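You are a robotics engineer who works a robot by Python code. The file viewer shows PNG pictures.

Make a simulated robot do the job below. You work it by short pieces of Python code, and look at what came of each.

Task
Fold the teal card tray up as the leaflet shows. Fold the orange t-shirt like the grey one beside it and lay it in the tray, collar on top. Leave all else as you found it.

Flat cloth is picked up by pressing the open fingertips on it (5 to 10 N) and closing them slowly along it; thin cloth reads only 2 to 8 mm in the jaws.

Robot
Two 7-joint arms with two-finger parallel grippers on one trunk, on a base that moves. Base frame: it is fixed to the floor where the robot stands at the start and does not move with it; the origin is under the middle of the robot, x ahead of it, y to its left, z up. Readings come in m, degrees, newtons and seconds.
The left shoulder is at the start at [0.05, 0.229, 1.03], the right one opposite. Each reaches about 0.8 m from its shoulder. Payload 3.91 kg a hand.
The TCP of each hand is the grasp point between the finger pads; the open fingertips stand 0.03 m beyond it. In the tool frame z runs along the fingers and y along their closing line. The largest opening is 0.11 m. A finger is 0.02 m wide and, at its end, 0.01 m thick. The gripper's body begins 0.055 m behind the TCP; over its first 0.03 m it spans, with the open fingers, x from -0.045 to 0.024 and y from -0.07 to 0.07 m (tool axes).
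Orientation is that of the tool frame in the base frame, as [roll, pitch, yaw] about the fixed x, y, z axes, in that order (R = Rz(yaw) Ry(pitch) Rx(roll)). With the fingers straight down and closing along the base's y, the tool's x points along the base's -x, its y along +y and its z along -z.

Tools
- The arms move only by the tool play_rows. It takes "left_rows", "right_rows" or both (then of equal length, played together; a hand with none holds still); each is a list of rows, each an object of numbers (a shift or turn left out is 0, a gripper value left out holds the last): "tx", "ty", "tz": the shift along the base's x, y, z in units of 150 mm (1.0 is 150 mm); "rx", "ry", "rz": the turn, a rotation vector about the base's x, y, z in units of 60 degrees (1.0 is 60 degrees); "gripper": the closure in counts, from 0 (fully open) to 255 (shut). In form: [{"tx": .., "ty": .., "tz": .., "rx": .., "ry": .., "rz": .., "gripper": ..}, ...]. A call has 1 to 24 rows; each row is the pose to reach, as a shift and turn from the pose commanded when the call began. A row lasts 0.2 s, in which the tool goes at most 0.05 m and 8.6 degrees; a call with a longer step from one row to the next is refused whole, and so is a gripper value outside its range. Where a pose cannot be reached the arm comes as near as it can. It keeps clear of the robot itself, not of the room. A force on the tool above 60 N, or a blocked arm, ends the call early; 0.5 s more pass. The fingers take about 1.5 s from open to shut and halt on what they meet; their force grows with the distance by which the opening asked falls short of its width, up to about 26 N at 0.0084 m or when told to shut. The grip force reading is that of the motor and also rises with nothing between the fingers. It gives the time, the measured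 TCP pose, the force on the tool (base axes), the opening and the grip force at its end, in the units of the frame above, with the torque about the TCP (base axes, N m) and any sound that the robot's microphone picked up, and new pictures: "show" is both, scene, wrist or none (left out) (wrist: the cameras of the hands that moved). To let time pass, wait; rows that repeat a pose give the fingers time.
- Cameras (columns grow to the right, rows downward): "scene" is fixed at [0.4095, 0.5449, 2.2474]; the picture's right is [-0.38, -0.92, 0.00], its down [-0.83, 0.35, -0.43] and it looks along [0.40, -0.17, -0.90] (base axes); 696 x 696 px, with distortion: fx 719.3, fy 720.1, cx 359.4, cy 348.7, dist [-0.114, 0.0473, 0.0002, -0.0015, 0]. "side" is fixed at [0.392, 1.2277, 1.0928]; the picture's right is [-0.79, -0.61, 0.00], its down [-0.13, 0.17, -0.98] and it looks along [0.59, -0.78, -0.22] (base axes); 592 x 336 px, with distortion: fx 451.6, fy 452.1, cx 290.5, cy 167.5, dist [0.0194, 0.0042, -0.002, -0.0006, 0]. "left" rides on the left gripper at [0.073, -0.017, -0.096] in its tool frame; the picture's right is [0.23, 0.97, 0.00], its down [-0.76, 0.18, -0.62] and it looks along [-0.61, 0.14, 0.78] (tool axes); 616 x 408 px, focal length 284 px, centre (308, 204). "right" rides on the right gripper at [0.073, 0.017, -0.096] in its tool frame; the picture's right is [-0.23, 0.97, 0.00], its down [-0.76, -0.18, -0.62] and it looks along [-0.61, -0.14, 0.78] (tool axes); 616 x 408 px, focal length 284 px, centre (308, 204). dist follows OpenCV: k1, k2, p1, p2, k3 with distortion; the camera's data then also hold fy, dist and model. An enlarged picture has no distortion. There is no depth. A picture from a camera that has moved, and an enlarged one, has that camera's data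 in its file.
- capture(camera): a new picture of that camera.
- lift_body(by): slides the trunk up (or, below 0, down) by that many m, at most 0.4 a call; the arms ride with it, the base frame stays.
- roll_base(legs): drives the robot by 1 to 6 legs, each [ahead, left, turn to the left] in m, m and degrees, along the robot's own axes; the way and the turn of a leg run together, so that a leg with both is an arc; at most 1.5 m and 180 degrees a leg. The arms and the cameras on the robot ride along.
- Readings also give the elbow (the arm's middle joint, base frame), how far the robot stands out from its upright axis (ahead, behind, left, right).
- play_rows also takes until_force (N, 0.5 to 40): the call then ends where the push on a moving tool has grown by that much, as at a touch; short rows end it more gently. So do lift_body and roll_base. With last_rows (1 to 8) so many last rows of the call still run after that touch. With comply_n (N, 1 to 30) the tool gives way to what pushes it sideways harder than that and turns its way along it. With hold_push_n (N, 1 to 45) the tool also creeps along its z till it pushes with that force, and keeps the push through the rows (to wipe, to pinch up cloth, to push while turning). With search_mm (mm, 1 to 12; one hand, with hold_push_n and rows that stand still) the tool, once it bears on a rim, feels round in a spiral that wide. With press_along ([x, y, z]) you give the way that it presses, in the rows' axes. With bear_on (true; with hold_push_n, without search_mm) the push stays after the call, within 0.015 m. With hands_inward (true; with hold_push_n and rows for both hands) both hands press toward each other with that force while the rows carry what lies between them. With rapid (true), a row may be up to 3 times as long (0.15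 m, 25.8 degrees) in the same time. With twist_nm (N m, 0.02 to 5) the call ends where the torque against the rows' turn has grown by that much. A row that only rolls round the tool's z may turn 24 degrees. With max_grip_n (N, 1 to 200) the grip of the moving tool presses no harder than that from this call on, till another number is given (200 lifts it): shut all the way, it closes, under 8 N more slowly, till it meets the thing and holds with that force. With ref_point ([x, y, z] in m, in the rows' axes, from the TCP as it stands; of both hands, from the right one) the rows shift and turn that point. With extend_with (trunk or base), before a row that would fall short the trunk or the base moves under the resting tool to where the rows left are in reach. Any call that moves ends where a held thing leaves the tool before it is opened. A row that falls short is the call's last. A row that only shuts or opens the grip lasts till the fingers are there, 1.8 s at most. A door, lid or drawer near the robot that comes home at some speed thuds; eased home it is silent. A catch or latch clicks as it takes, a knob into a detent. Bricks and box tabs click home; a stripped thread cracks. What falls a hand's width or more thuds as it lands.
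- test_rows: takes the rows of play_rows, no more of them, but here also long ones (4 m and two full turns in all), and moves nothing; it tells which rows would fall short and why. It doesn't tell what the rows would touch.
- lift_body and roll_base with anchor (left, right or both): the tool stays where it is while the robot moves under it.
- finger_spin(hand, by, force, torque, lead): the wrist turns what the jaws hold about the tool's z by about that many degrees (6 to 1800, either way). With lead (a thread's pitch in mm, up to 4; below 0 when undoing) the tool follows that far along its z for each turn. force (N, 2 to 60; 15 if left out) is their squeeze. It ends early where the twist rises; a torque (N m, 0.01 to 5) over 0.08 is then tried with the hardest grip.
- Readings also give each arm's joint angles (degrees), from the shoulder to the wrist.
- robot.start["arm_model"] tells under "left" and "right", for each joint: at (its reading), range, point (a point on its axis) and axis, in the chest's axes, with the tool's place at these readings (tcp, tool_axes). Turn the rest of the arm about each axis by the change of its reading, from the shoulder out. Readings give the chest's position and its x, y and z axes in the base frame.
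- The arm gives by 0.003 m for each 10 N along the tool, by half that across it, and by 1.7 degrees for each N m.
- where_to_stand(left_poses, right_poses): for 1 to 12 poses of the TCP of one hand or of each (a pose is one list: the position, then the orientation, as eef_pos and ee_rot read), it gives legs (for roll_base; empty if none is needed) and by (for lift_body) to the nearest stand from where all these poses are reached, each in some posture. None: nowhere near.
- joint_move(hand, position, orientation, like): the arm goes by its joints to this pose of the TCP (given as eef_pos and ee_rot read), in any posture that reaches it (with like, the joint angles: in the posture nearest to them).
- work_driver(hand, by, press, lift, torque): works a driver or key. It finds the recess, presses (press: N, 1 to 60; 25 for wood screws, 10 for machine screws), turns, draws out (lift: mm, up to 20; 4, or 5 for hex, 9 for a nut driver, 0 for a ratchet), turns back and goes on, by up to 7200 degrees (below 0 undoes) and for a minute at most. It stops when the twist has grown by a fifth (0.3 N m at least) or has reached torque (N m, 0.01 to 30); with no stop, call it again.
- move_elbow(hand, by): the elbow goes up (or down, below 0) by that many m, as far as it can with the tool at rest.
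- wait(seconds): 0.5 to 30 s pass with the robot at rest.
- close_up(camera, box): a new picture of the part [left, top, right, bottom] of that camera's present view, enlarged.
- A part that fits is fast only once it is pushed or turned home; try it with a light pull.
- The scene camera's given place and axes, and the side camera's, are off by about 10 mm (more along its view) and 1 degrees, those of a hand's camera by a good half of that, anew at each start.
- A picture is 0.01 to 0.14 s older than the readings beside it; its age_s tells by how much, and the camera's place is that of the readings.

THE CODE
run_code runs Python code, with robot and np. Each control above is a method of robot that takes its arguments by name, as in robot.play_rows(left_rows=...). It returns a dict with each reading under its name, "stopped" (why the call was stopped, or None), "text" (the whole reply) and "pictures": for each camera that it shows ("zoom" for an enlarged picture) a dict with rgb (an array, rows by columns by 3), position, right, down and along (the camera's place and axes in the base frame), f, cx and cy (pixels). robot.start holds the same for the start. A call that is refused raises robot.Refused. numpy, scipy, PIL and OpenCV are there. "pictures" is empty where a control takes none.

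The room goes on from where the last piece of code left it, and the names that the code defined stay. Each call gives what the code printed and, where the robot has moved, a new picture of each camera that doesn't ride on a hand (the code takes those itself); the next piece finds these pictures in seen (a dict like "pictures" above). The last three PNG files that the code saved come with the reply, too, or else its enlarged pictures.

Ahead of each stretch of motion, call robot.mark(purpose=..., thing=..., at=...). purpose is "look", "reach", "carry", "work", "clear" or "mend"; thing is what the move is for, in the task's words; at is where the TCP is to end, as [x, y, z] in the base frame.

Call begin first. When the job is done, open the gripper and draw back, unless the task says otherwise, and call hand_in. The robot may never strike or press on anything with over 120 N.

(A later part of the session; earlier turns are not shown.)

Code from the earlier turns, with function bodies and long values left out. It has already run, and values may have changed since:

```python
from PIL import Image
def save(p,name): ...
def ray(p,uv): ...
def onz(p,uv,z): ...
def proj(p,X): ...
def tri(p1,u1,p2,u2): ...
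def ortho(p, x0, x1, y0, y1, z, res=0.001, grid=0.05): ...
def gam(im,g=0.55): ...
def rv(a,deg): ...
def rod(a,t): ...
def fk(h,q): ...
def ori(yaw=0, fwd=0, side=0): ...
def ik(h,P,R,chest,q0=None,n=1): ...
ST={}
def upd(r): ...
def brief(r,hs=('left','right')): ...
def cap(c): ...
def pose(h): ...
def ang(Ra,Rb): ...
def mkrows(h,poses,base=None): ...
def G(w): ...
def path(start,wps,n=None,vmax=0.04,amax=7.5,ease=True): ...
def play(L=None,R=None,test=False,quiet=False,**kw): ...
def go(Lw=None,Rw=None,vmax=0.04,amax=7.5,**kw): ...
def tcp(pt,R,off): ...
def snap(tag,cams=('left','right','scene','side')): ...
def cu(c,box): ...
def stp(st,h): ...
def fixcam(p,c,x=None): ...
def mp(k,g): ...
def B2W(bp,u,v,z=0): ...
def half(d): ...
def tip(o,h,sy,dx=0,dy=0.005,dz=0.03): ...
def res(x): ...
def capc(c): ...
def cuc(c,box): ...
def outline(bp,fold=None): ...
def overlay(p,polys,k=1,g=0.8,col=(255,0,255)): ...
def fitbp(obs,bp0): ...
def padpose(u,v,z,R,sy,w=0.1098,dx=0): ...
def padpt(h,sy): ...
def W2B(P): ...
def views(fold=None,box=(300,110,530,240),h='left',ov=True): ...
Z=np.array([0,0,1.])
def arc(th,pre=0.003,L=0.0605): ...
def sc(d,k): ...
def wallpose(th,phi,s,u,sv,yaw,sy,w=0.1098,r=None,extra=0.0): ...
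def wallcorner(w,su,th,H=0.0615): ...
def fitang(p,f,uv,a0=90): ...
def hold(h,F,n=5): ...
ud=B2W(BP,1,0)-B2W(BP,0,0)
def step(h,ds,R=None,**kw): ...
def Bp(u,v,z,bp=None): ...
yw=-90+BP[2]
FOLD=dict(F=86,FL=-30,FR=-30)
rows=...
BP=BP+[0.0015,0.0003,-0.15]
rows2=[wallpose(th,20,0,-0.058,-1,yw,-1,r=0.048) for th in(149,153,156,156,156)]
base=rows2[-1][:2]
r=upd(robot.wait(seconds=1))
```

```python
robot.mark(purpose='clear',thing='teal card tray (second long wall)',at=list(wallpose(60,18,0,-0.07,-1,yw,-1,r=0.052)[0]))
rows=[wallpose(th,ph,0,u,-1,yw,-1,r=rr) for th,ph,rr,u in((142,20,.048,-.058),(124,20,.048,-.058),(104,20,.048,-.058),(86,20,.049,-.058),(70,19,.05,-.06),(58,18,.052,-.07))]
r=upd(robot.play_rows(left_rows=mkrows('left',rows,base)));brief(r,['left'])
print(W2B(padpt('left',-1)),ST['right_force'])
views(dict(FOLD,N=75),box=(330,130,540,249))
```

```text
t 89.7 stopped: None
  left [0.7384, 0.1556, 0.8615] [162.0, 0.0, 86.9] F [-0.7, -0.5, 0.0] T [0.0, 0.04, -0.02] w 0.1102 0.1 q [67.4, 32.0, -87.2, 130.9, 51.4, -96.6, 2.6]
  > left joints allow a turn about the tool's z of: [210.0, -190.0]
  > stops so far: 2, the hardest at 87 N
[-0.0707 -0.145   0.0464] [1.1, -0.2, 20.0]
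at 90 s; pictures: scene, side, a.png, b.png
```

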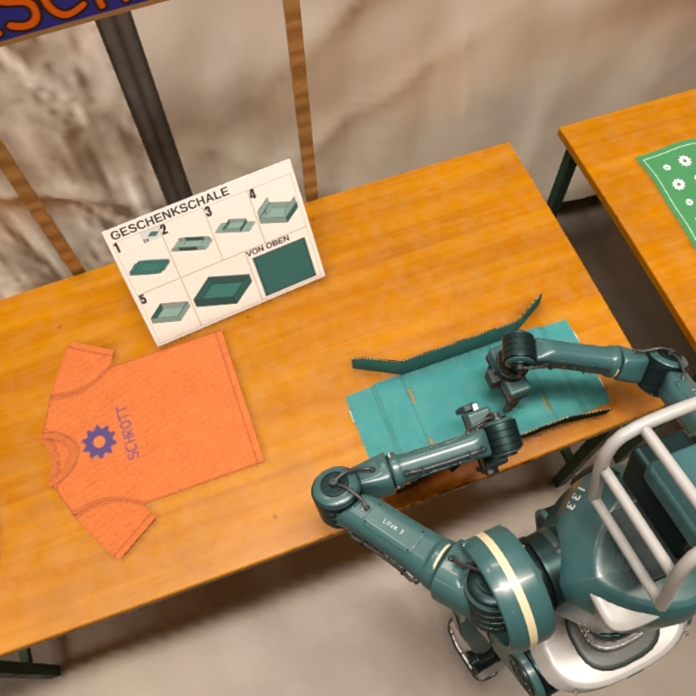

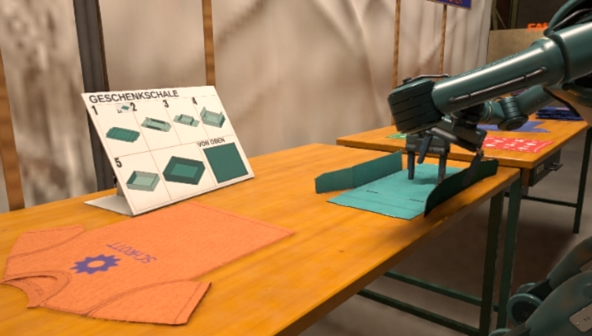

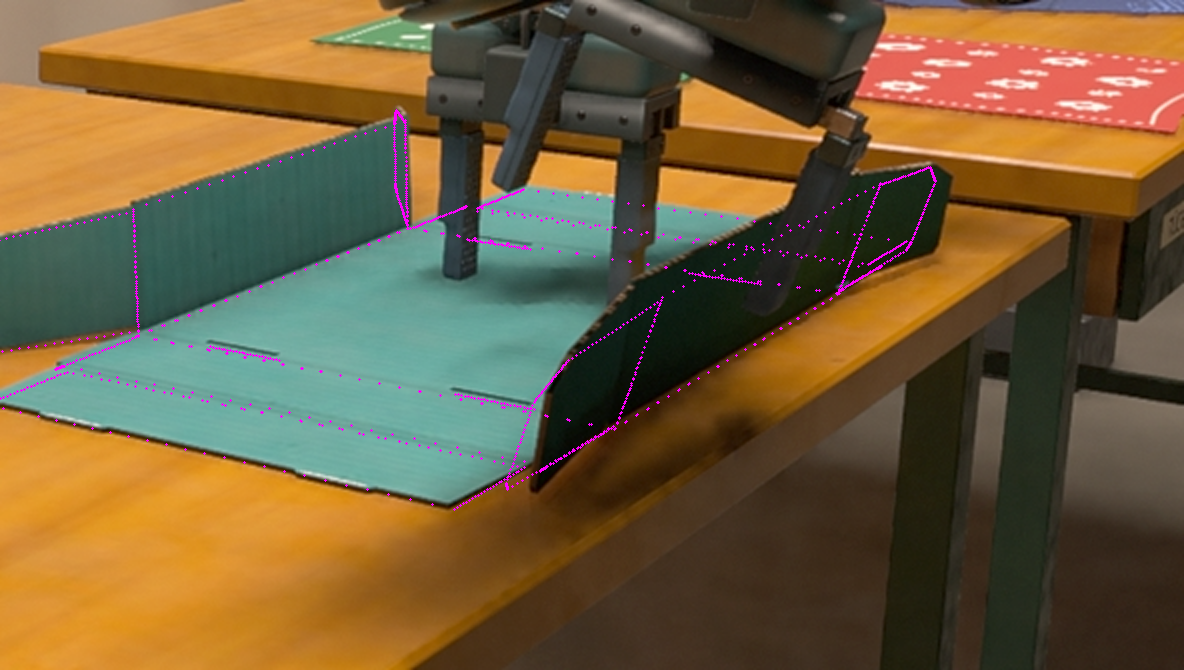

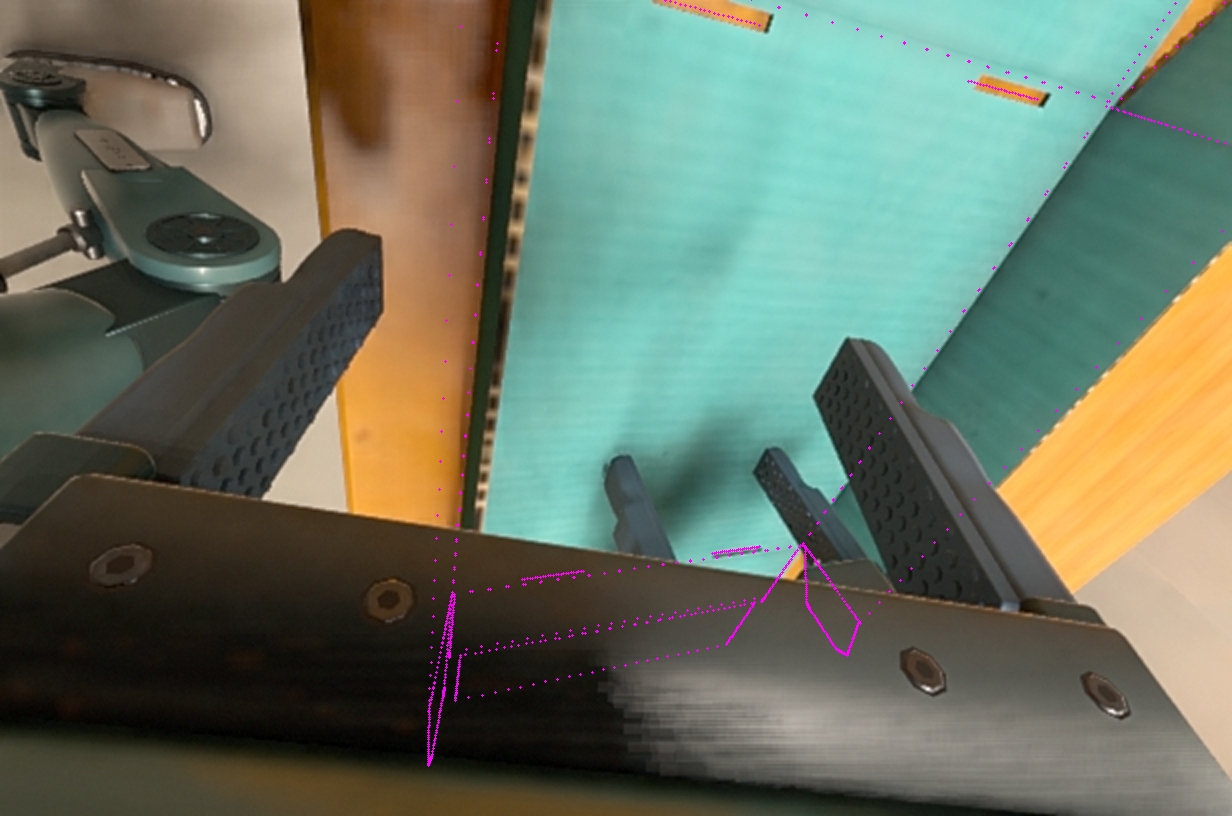

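```python
def earpose(al,su,sv,yaw,r=0.065,z=0.02,lean=12,gap=0.0):
    a=np.radians(al);g=np.array([su*np.cos(a),-sv*np.sin(a)]);n=np.array([su*np.sin(a),sv*np.cos(a)])
    c=np.array([su*0.137,sv*0.1155])+r*g+n*(0.01*np.abs(n).sum()+0.002+gap)
    # tips lead along -n in v
    R=rv(ud,-lean*np.cos(a)*sv)@ori(yaw)
    return (tcp(Bp(c[0],c[1],z),R,[0,0,0.03]),R,255)
vd=B2W(BP,0,1)-B2W(BP,0,0);ud=B2W(BP,1,0)-B2W(BP,0,0);yw=-90+BP[2]
e0=earpose(-12,-1,-1,yw,gap=0.012);print(e0[0],e0[1][:,2])
robot.mark(purpose='reach',thing='teal card tray (near left ear)',at=list(e0[0]))
wp=[(Bp(-0.115,-0.125,0.112),ori(yw,0,17),255),(Bp(-0.175,-0.16,0.098),ori(yw,0,14),255),e0]
A=path(pose('left'),wp,8)
sweep=[earpose(a,-1,-1,yw) for a in(-5,12,32,54,76,98,118,136,150,160)]
play(L=A+sweep,test=True)
r=play(L=A)
robot.mark(purpose='work',thing='teal card tray (fold near left ear in)',at=list(sweep[-1][0]))
r=play(L=sweep)
r=upd(robot.wait(seconds=1.5))
FOLD.update(N=86,NR=-8)
views(dict(FOLD,NL=160),box=(330,130,540,249))
```

```text
[0.6861 0.2831 0.8189] [ 0.2032 -0.01   -0.9791]
left hand would fall short: row 4, 5, 6, 7 (row 4: joint 4 at its end (1 is at the shoulder); short by 0.007 m and 0.0 degrees; another posture of the arm reaches the last pose; with extend_with the robot looks for a place from which the rows are in reach)
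t 91.0 stopped: None
  left [0.7028, 0.2292, 0.8768] [164.0, -0.1, 87.2] F [-0.3, -0.4, 0.5] T [-0.05, -0.01, -0.01] w 0.0232 0.1 q [66.9, 49.0, -84.5, 143.9, 55.4, -95.0, -0.7]
  > left hand out of reach, approached as far as the arm can: row 4 (row 4: joint 4 at its end (1 is at the shoulder); short by 0.008 m and 0.0 degrees)
  > left joints allow a turn about the tool's z of: [200.0, -190.0]
  > stops so far: 2, the hardest at 87 N
Traceback (most recent call last):
  File "code48", line 17, in <module>
    r=play(L=sweep)
  File "code9", line 42, in play
    r=upd(robot.play_rows(**args,**kw))
          ~~~~~~~~~~~~~~~^^^^^^^^^^^^^
Refused: row 1 steps farther than a row can; nothing moved
at 91 s; pictures: scene, side
```

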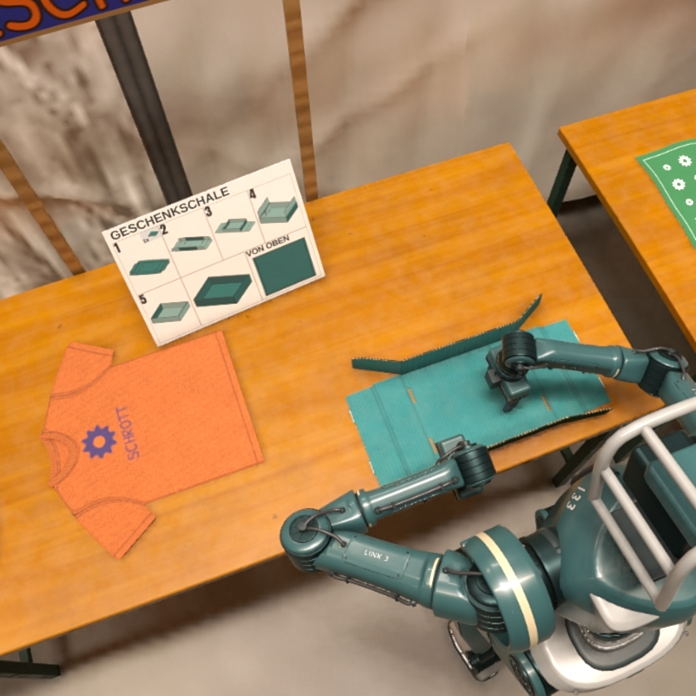

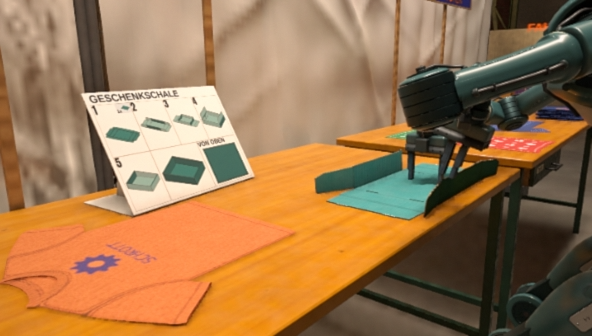

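```python
def ok(L=None,R=None):
    if L is not None and R is not None:
        n=max(len(L),len(R));L=L+[L[-1]]*(n-len(L));R=R+[R[-1]]*(n-len(R))
    n=len(L if L is not None else R);idx=list(range(n)) if n<=24 else [int(round(i)) for i in np.linspace(0,n-1,24)]
    a={}
    if L is not None: a['left_rows']=mkrows('left',[L[i] for i in idx])
    if R is not None: a['right_rows']=mkrows('right',[R[i] for i in idx])
    t=robot.test_rows(**a)['text']
    if 'every row is in reach' not in t: raise RuntimeError(t)
def nearlean(a): return 2 if a<90 else 12
e0=earpose(-12,-1,-1,yw,gap=0.010,lean=2)
A=path(pose('left'),[(Bp(-0.175,-0.16,0.088),ori(yw,0,6),255),e0],4)
sweep=[earpose(a,-1,-1,yw,lean=nearlean(a)) for a in(-5,12,32,54,76,98,118,136,150,160)]
ok(L=A+sweep)
robot.mark(purpose='work',thing='teal card tray (fold near left ear in)',at=list(sweep[-1][0]))
r=play(L=A+sweep)
r=upd(robot.wait(seconds=1.5))
FOLD.update(N=86,NR=-8)
views(dict(FOLD,NL=160),box=(330,130,540,249))
```

```text
t 94.5 stopped: None
  left [0.7673, 0.164, 0.8201] [-168.9, -0.3, 87.1] F [0.6, 1.4, 0.8] T [-0.01, -0.02, -0.02] w 0.0 18.5 q [67.0, 29.4, -84.0, 105.0, 79.8, -93.6, -18.0]
  > left joints allow a turn about the tool's z of: [150.0, -190.0]
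  > stops so far: 2, the hardest at 87 N
at 96 s; pictures: scene, side, a.png, b.png
```

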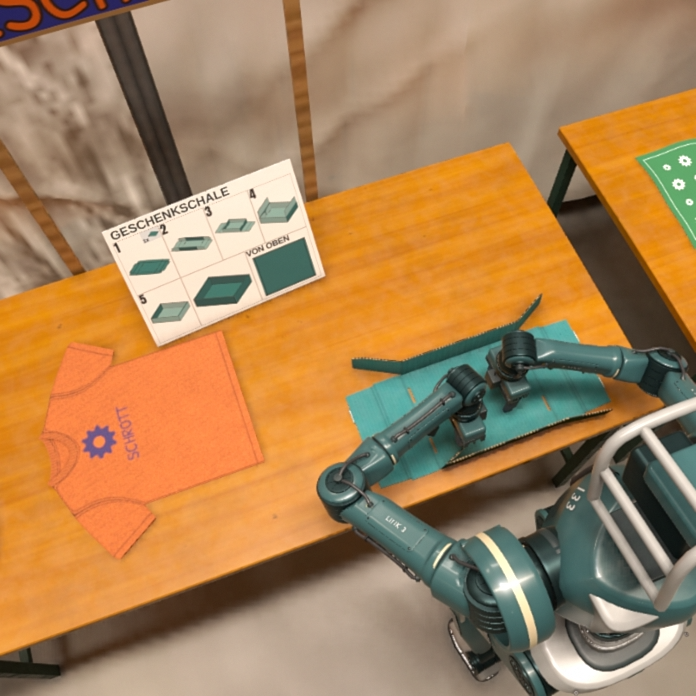

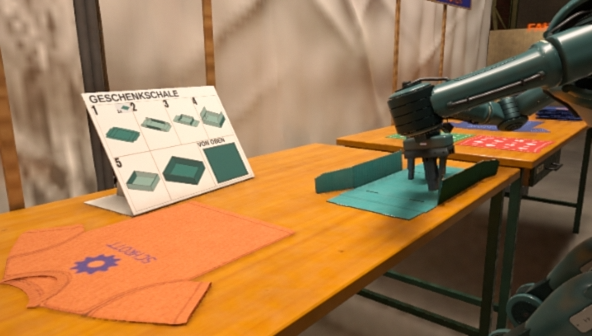

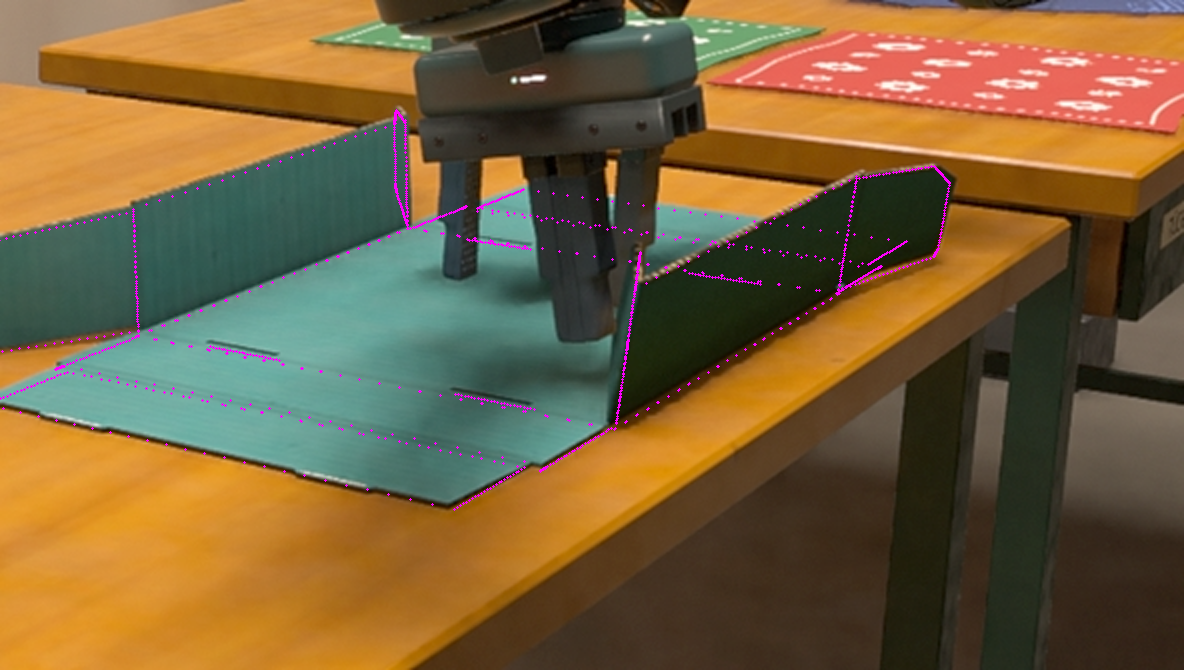

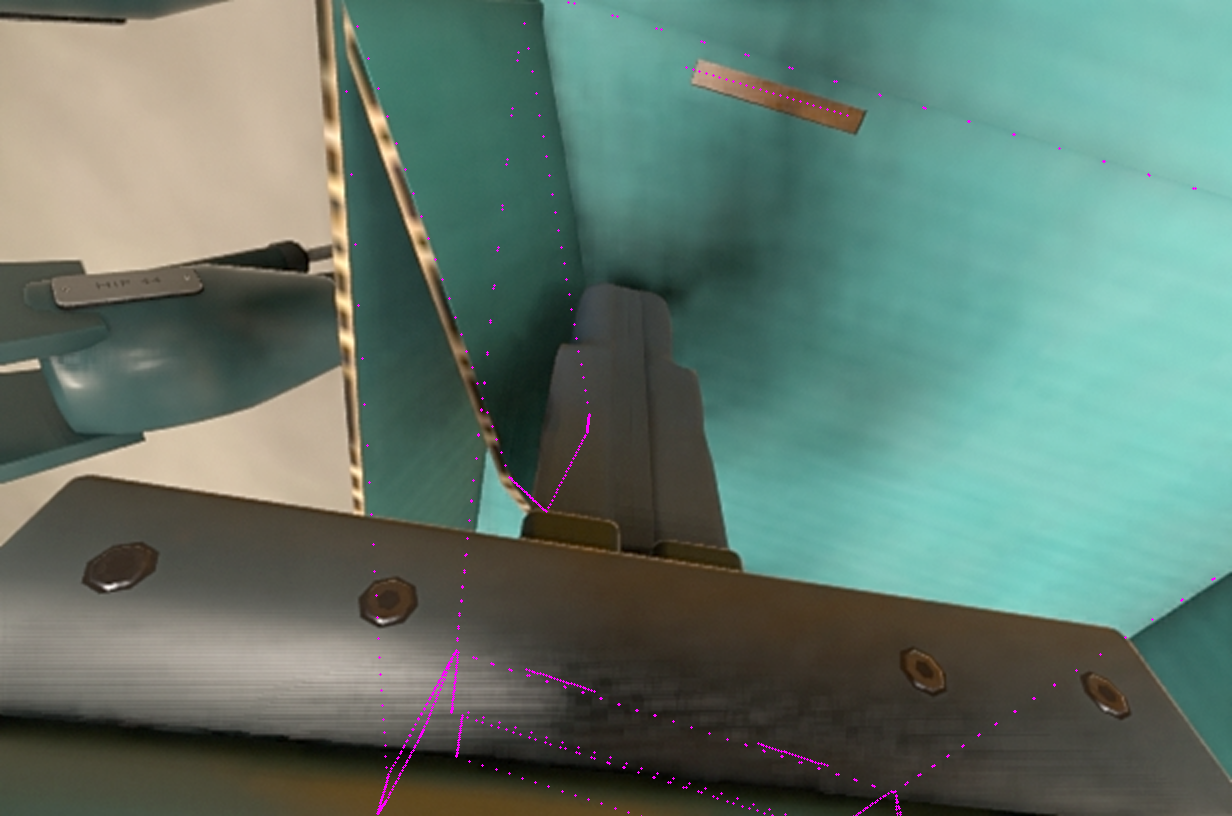

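```python
def stick(u,v,z,R): return (tcp(Bp(u,v,z),R,[0,0,0.03]),R,255)
e0=earpose(-32,-1,1,yw,gap=0.010,lean=0)
wp=[stick(-0.105,-0.045,0.028,ori(yw,0,-6)),stick(-0.135,0.02,0.055,ori(yw)),stick(-0.165,0.115,0.082,ori(yw)),stick(-0.178,0.17,0.066,ori(yw)),e0]
A=path(pose('left'),wp,vmax=0.04)
ok(L=A+[earpose(a,-1,1,yw,lean=nearlean(a)) for a in(-22,0,50,100,130,160)])
robot.mark(purpose='reach',thing='teal card tray (far left ear)',at=list(e0[0]))
r=play(L=A)
FOLD.update(NL=85)
views(FOLD,box=(300,130,510,249))
Image.fromarray(overlay(cuc('scene',[340,300,560,520]),outline(BP,FOLD),1.5)).save('c.png')
```

```text
t 98.4 stopped: None
  left [1.018, 0.2501, 0.8194] [-179.7, 0.1, 87.2] F [0.8, -0.6, 0.1] T [0.04, -0.02, 0.01] w 0.0 17.9 q [75.7, 14.0, -81.3, 40.9, 77.3, -83.2, -66.1]
  > left joints allow a turn about the tool's z of: [100.0, -240.0]
  > stops so far: 2, the hardest at 87 N
at 98 s; pictures: scene, side, a.png, b.png, c.png
```

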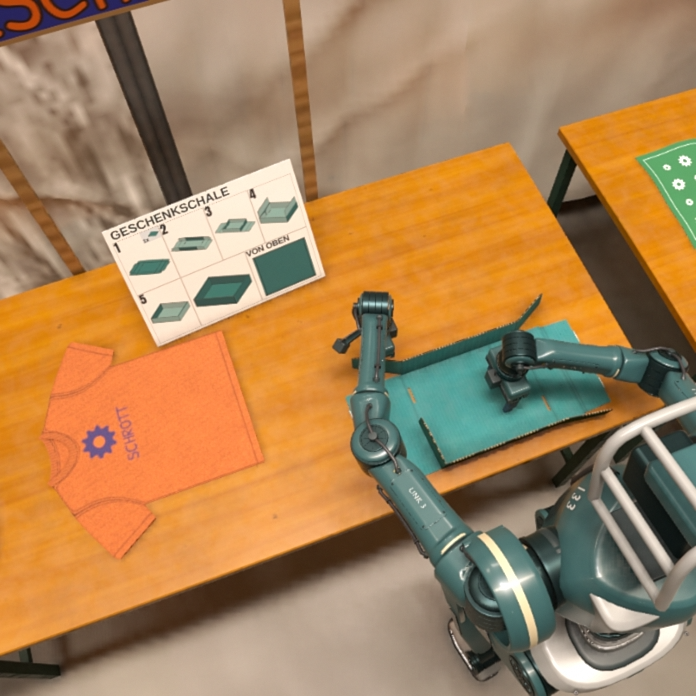

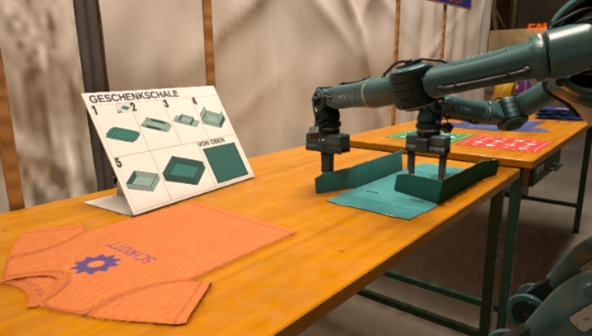

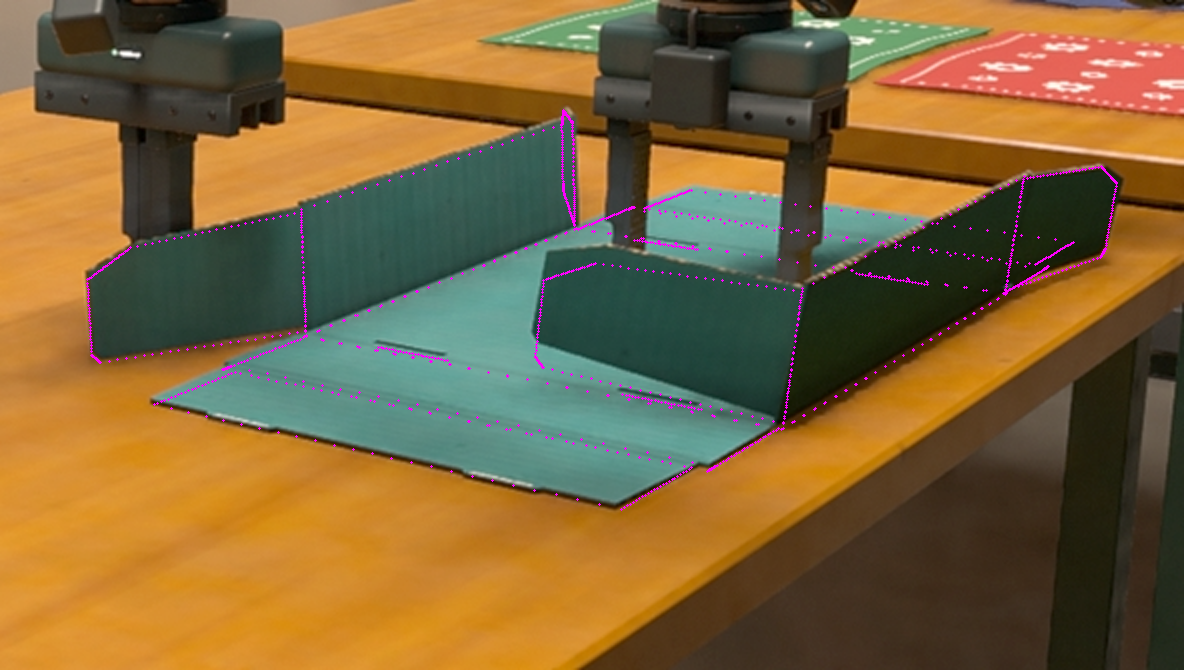

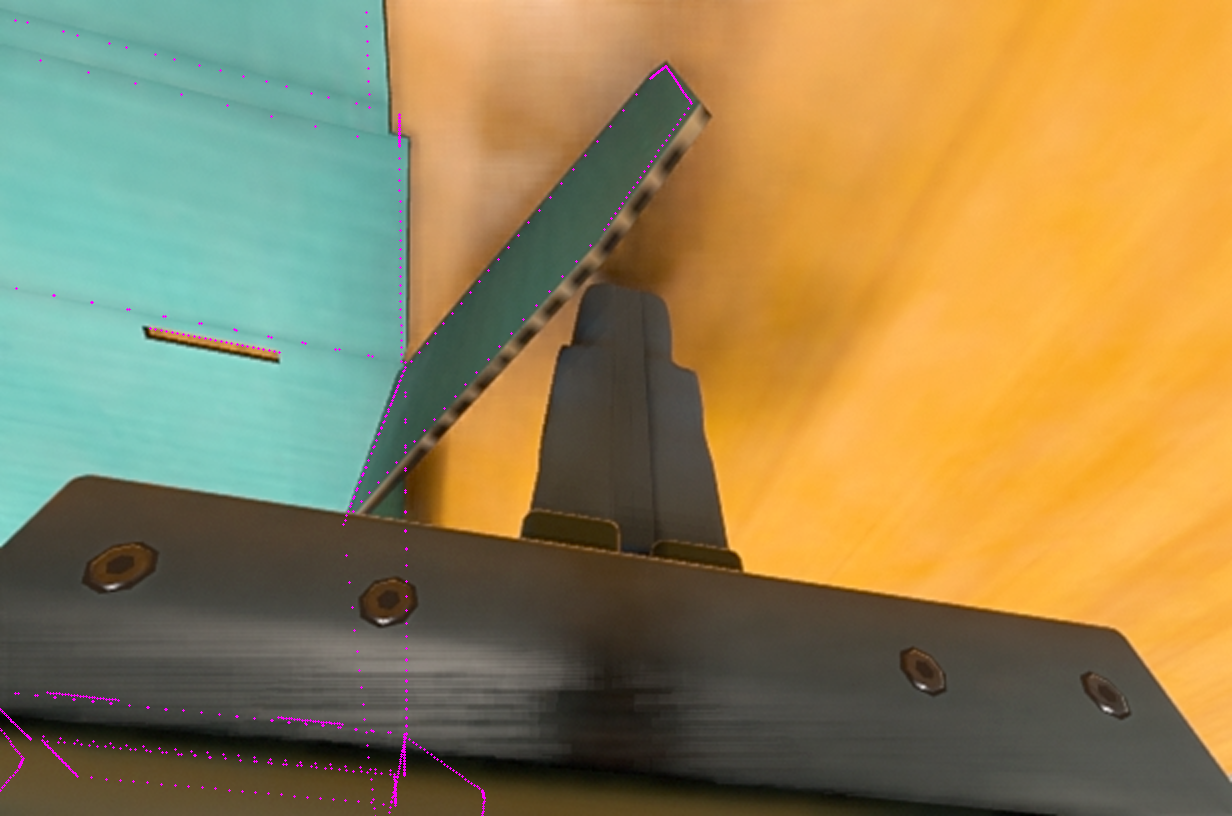

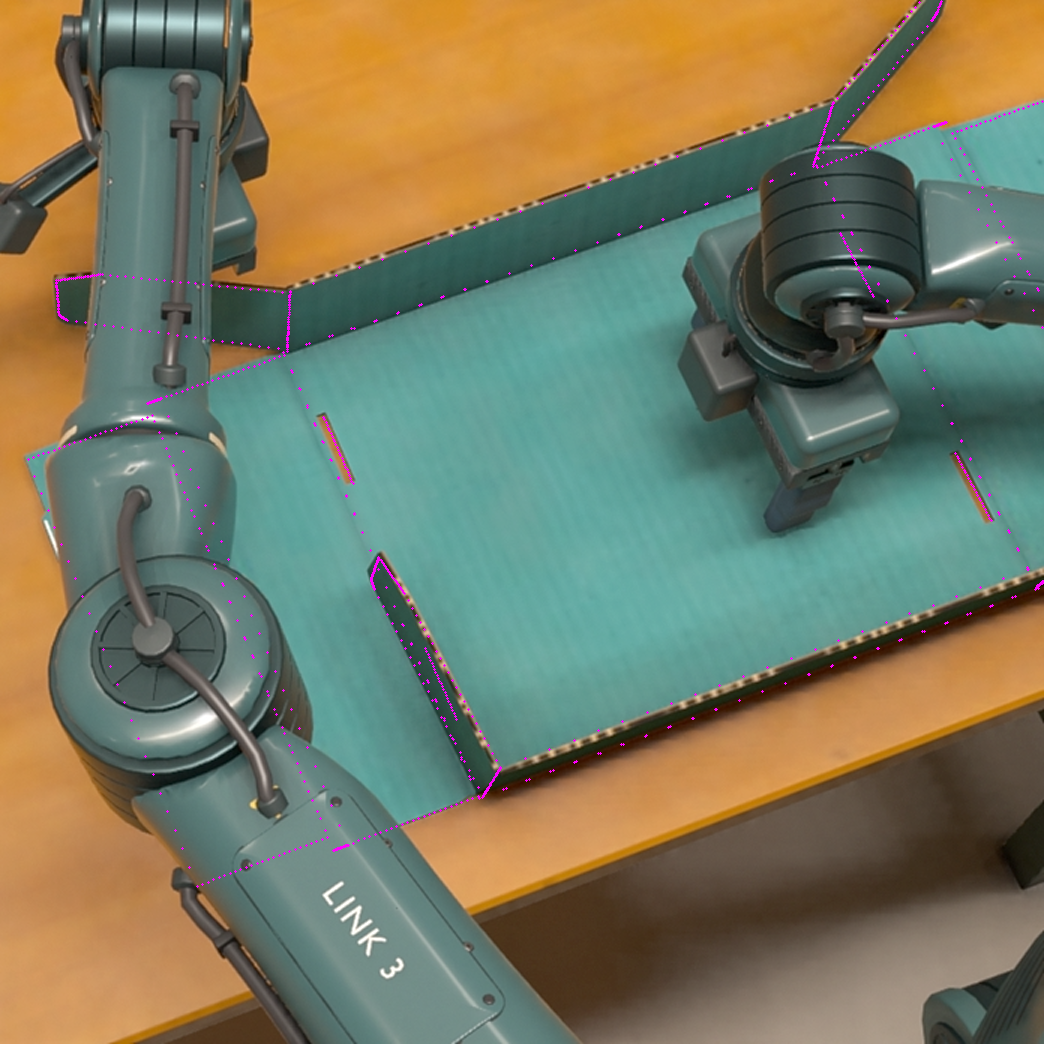

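```python
sweep=[earpose(a,-1,1,yw,lean=l) for a,l in((-24,2),(-8,5),(10,8),(32,10),(54,10),(76,10),(98,12),(118,12),(136,12),(151,12),(162,12))]
ok(L=sweep)
robot.mark(purpose='work',thing='teal card tray (fold far left ear in)',at=list(sweep[-1][0]))
r=play(L=sweep)
r=upd(robot.wait(seconds=1.8))
FOLD.update(N=82,NL=86)
views(dict(FOLD,FL=160),box=(300,130,510,249))
```

```text
t 100.9 stopped: None
  left [0.9152, 0.1561, 0.8178] [168.7, -0.3, 87.5] F [-1.1, -1.2, 0.6] T [0.03, 0.02, 0.02] w 0.0 18.6 q [70.3, 23.1, -83.8, 86.2, 62.2, -81.8, -29.0]
  > left joints allow a turn about the tool's z of: [150.0, -250.0]
  > stops so far: 2, the hardest at 87 N
at 103 s; pictures: scene, side, a.png, b.png
```

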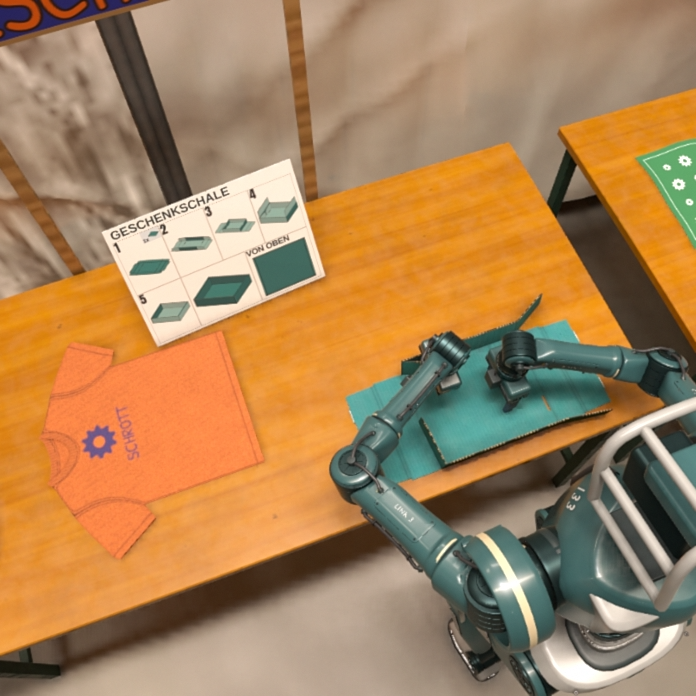

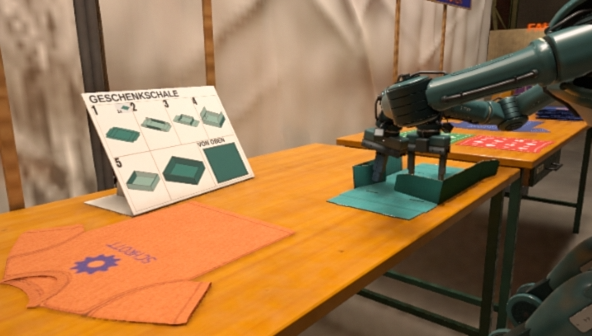

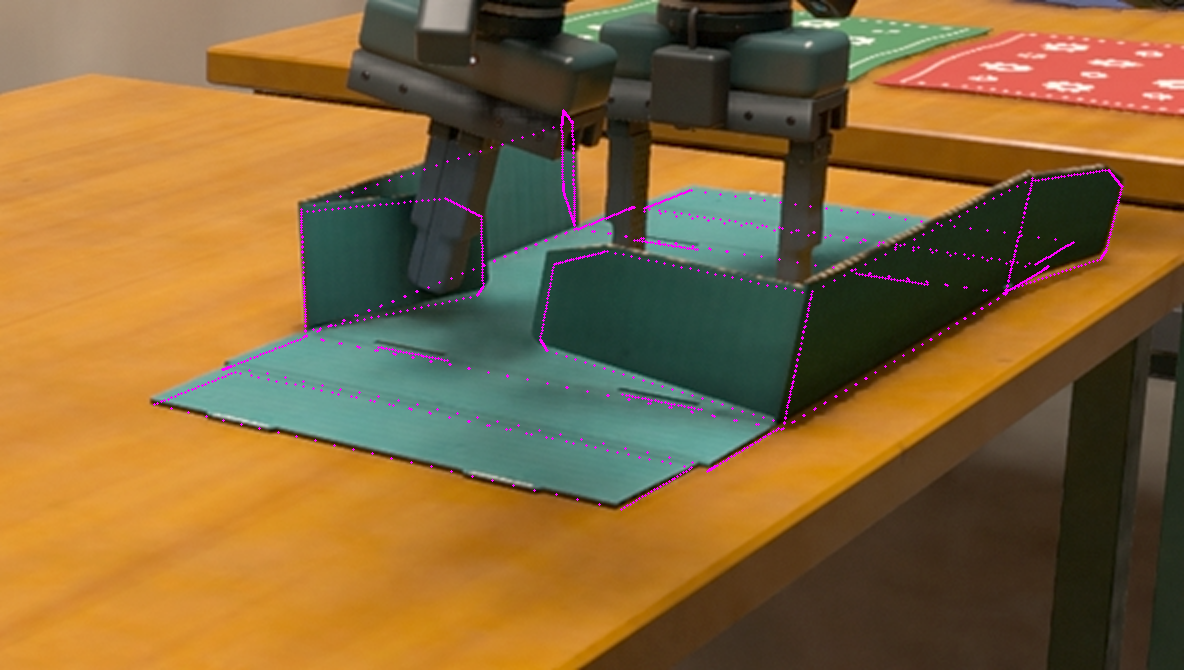

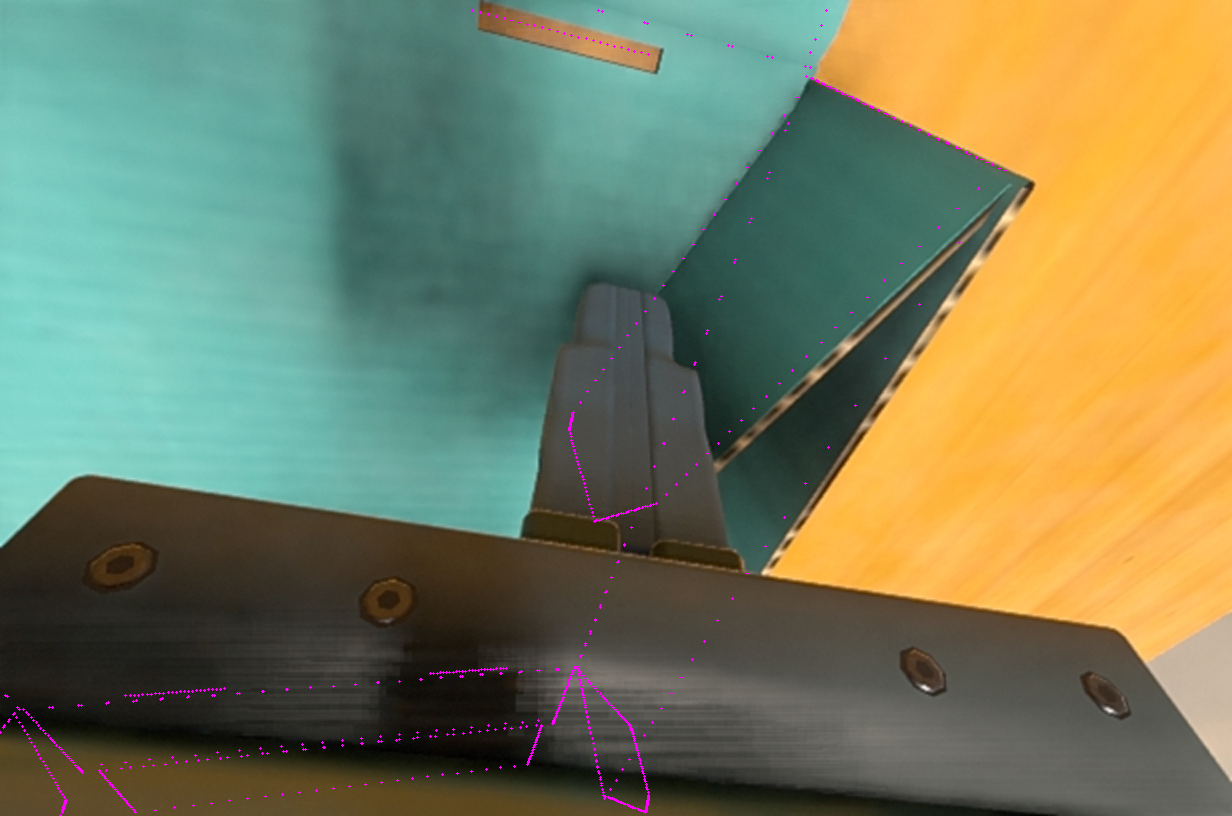

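```python
ywR=-180+BP[2]
robot.mark(purpose='reach',thing='teal card tray (hold floor, near right ear)',at=list(earpose(-10,1,-1,ywR,gap=0.010,lean=2)[0]))
pl,Rl=pose('left');pr,Rr=pose('right')
Rv=ori(yw)
Lp=[stick(-0.082,0.058,0.02,ori(yw,0,7)),stick(-0.083,0.03,0.02,ori(yw,0,3)),stick(-0.078,0.005,0.02,Rv),stick(-0.07,-0.003,0.02,Rv),stick(-0.064,-0.002,0.02,Rv)]
Lp+=[stick(u,0,z,Rv)[:2]+(G(0.075),) for u,z in((-0.06,0.02),(-0.056,0.02),(-0.053,0.018),(-0.05,0.016),(-0.05,0.013),(-0.05,0.010),(-0.05,0.0065),(-0.05,0.003),(-0.05,0.0),(-0.05,-0.003),(-0.05,-0.005))]
e0=earpose(-10,1,-1,ywR,gap=0.010,lean=2)
off=-Z*0.0085   # the right hand's commanded pose lies this far under the measured one
Rw=[(pr+[0,-0.004,0.035],ori(BP[2]+96),255),stick(0.105,-0.05,0.08,ori(BP[2]+125)),stick(0.17,-0.125,0.085,ori(BP[2]+160)),stick(0.197,-0.149,0.062,ori(BP[2]+175)),e0]
Rp=[(pr+off,Rr)]*3+[(pr+off*0.4,Rr)]+path((pr,Rr),Rw)
n=max(len(Lp),len(Rp));Lp+=[Lp[-1]]*(n-len(Lp));Rp+=[Rp[-1]]*(n-len(Rp));print(n)
args=dict(left_rows=mkrows('left',Lp),right_rows=mkrows('right',Rp,(pr+off,Rr)))
t=robot.test_rows(**args)['text'];print(t)
sweepNR=[earpose(a,1,-1,ywR,lean=nearlean(a)) for a in(-4,12,32,54,76,98,118,136,150,161)]
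q=ST['right_joint angles']
for P,R,_ in [e0]+sweepNR[::3]+[earpose(-32,1,1,ywR,gap=0.010,lean=0)]:
    q,e,a,el=ik('right',P,R,np.array(ST['chest position']),q);print(np.round(q),round(e,4),round(a,1))
```

```text
19
every row is in reach
[  70.   58.  -97.  139. -118.   82.   86.] 0.0 0.0
[  71.   58.  -96.  136. -116.   81.   83.] 0.0 0.0
[  76.   52.  -98.  123. -109.   79.   76.] 0.0 0.0
[  82.   36. -101.  109.  -96.   78.   76.] 0.0 0.0
[  82.   29. -103.  106.  -90.   78.   80.] 0.0 0.0
[ 81.  21. -95.  52. -92.  78.  34.] 0.0 0.0
at 103 s; pictures: scene, side
```

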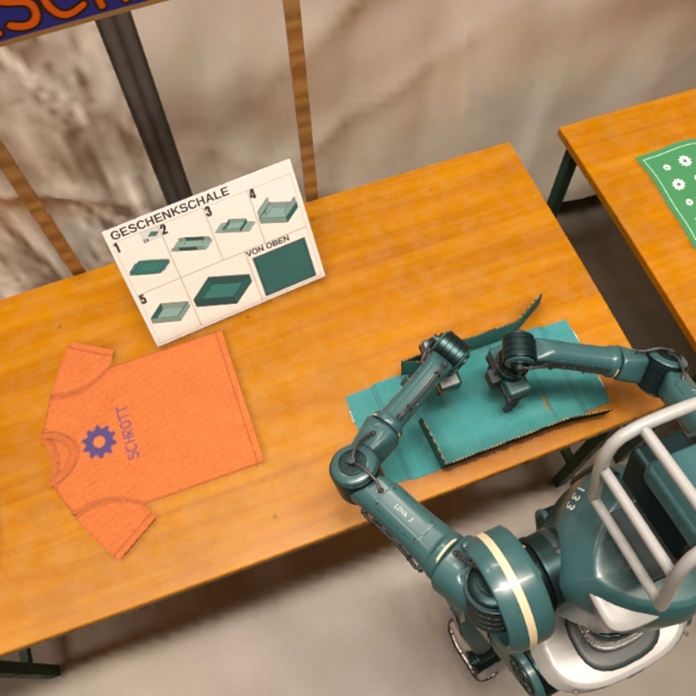

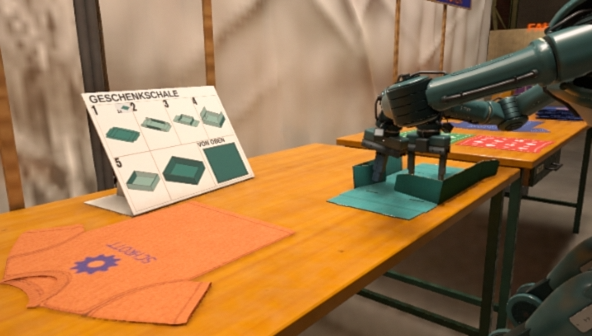

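```python
Rp=[Rp[0]]+Rp;Lp=Lp+[Lp[-1]]
r=upd(robot.play_rows(left_rows=mkrows('left',Lp),right_rows=mkrows('right',Rp,(pr+off,Rr))));brief(r)
FOLD.update(N=83,F=84,FL=85)
views(FOLD,box=(310,130,520,249),h='right')
Image.fromarray(overlay(cuc('scene',[380,280,640,520]),outline(BP,FOLD),1.5)).save('c.png')
```

```text
t 107.3 stopped: None
  left [0.8394, 0.1287, 0.8028] [-180.0, 0.2, 87.2] F [-3.2, 3.3, 18.3] T [0.17, 0.2, -0.02] w 0.074 0.1 q [67.3, 21.5, -84.2, 92.3, 69.0, -87.9, -22.8]
  right [0.6751, -0.11, 0.8176] [-179.7, -2.0, -2.6] F [-0.5, -0.2, 0.5] T [0.03, -0.01, -0.01] w 0.0 17.8 q [54.8, 58.5, -81.7, 139.1, -120.3, 88.7, 82.0]
  > left joints allow a turn about the tool's z of: [150.0, -220.0]
  > right joints allow a turn about the tool's z of: [110.0, -260.0]
  > stops so far: 2, the hardest at 87 N
at 107 s; pictures: scene, side, a.png, b.png, c.png
```

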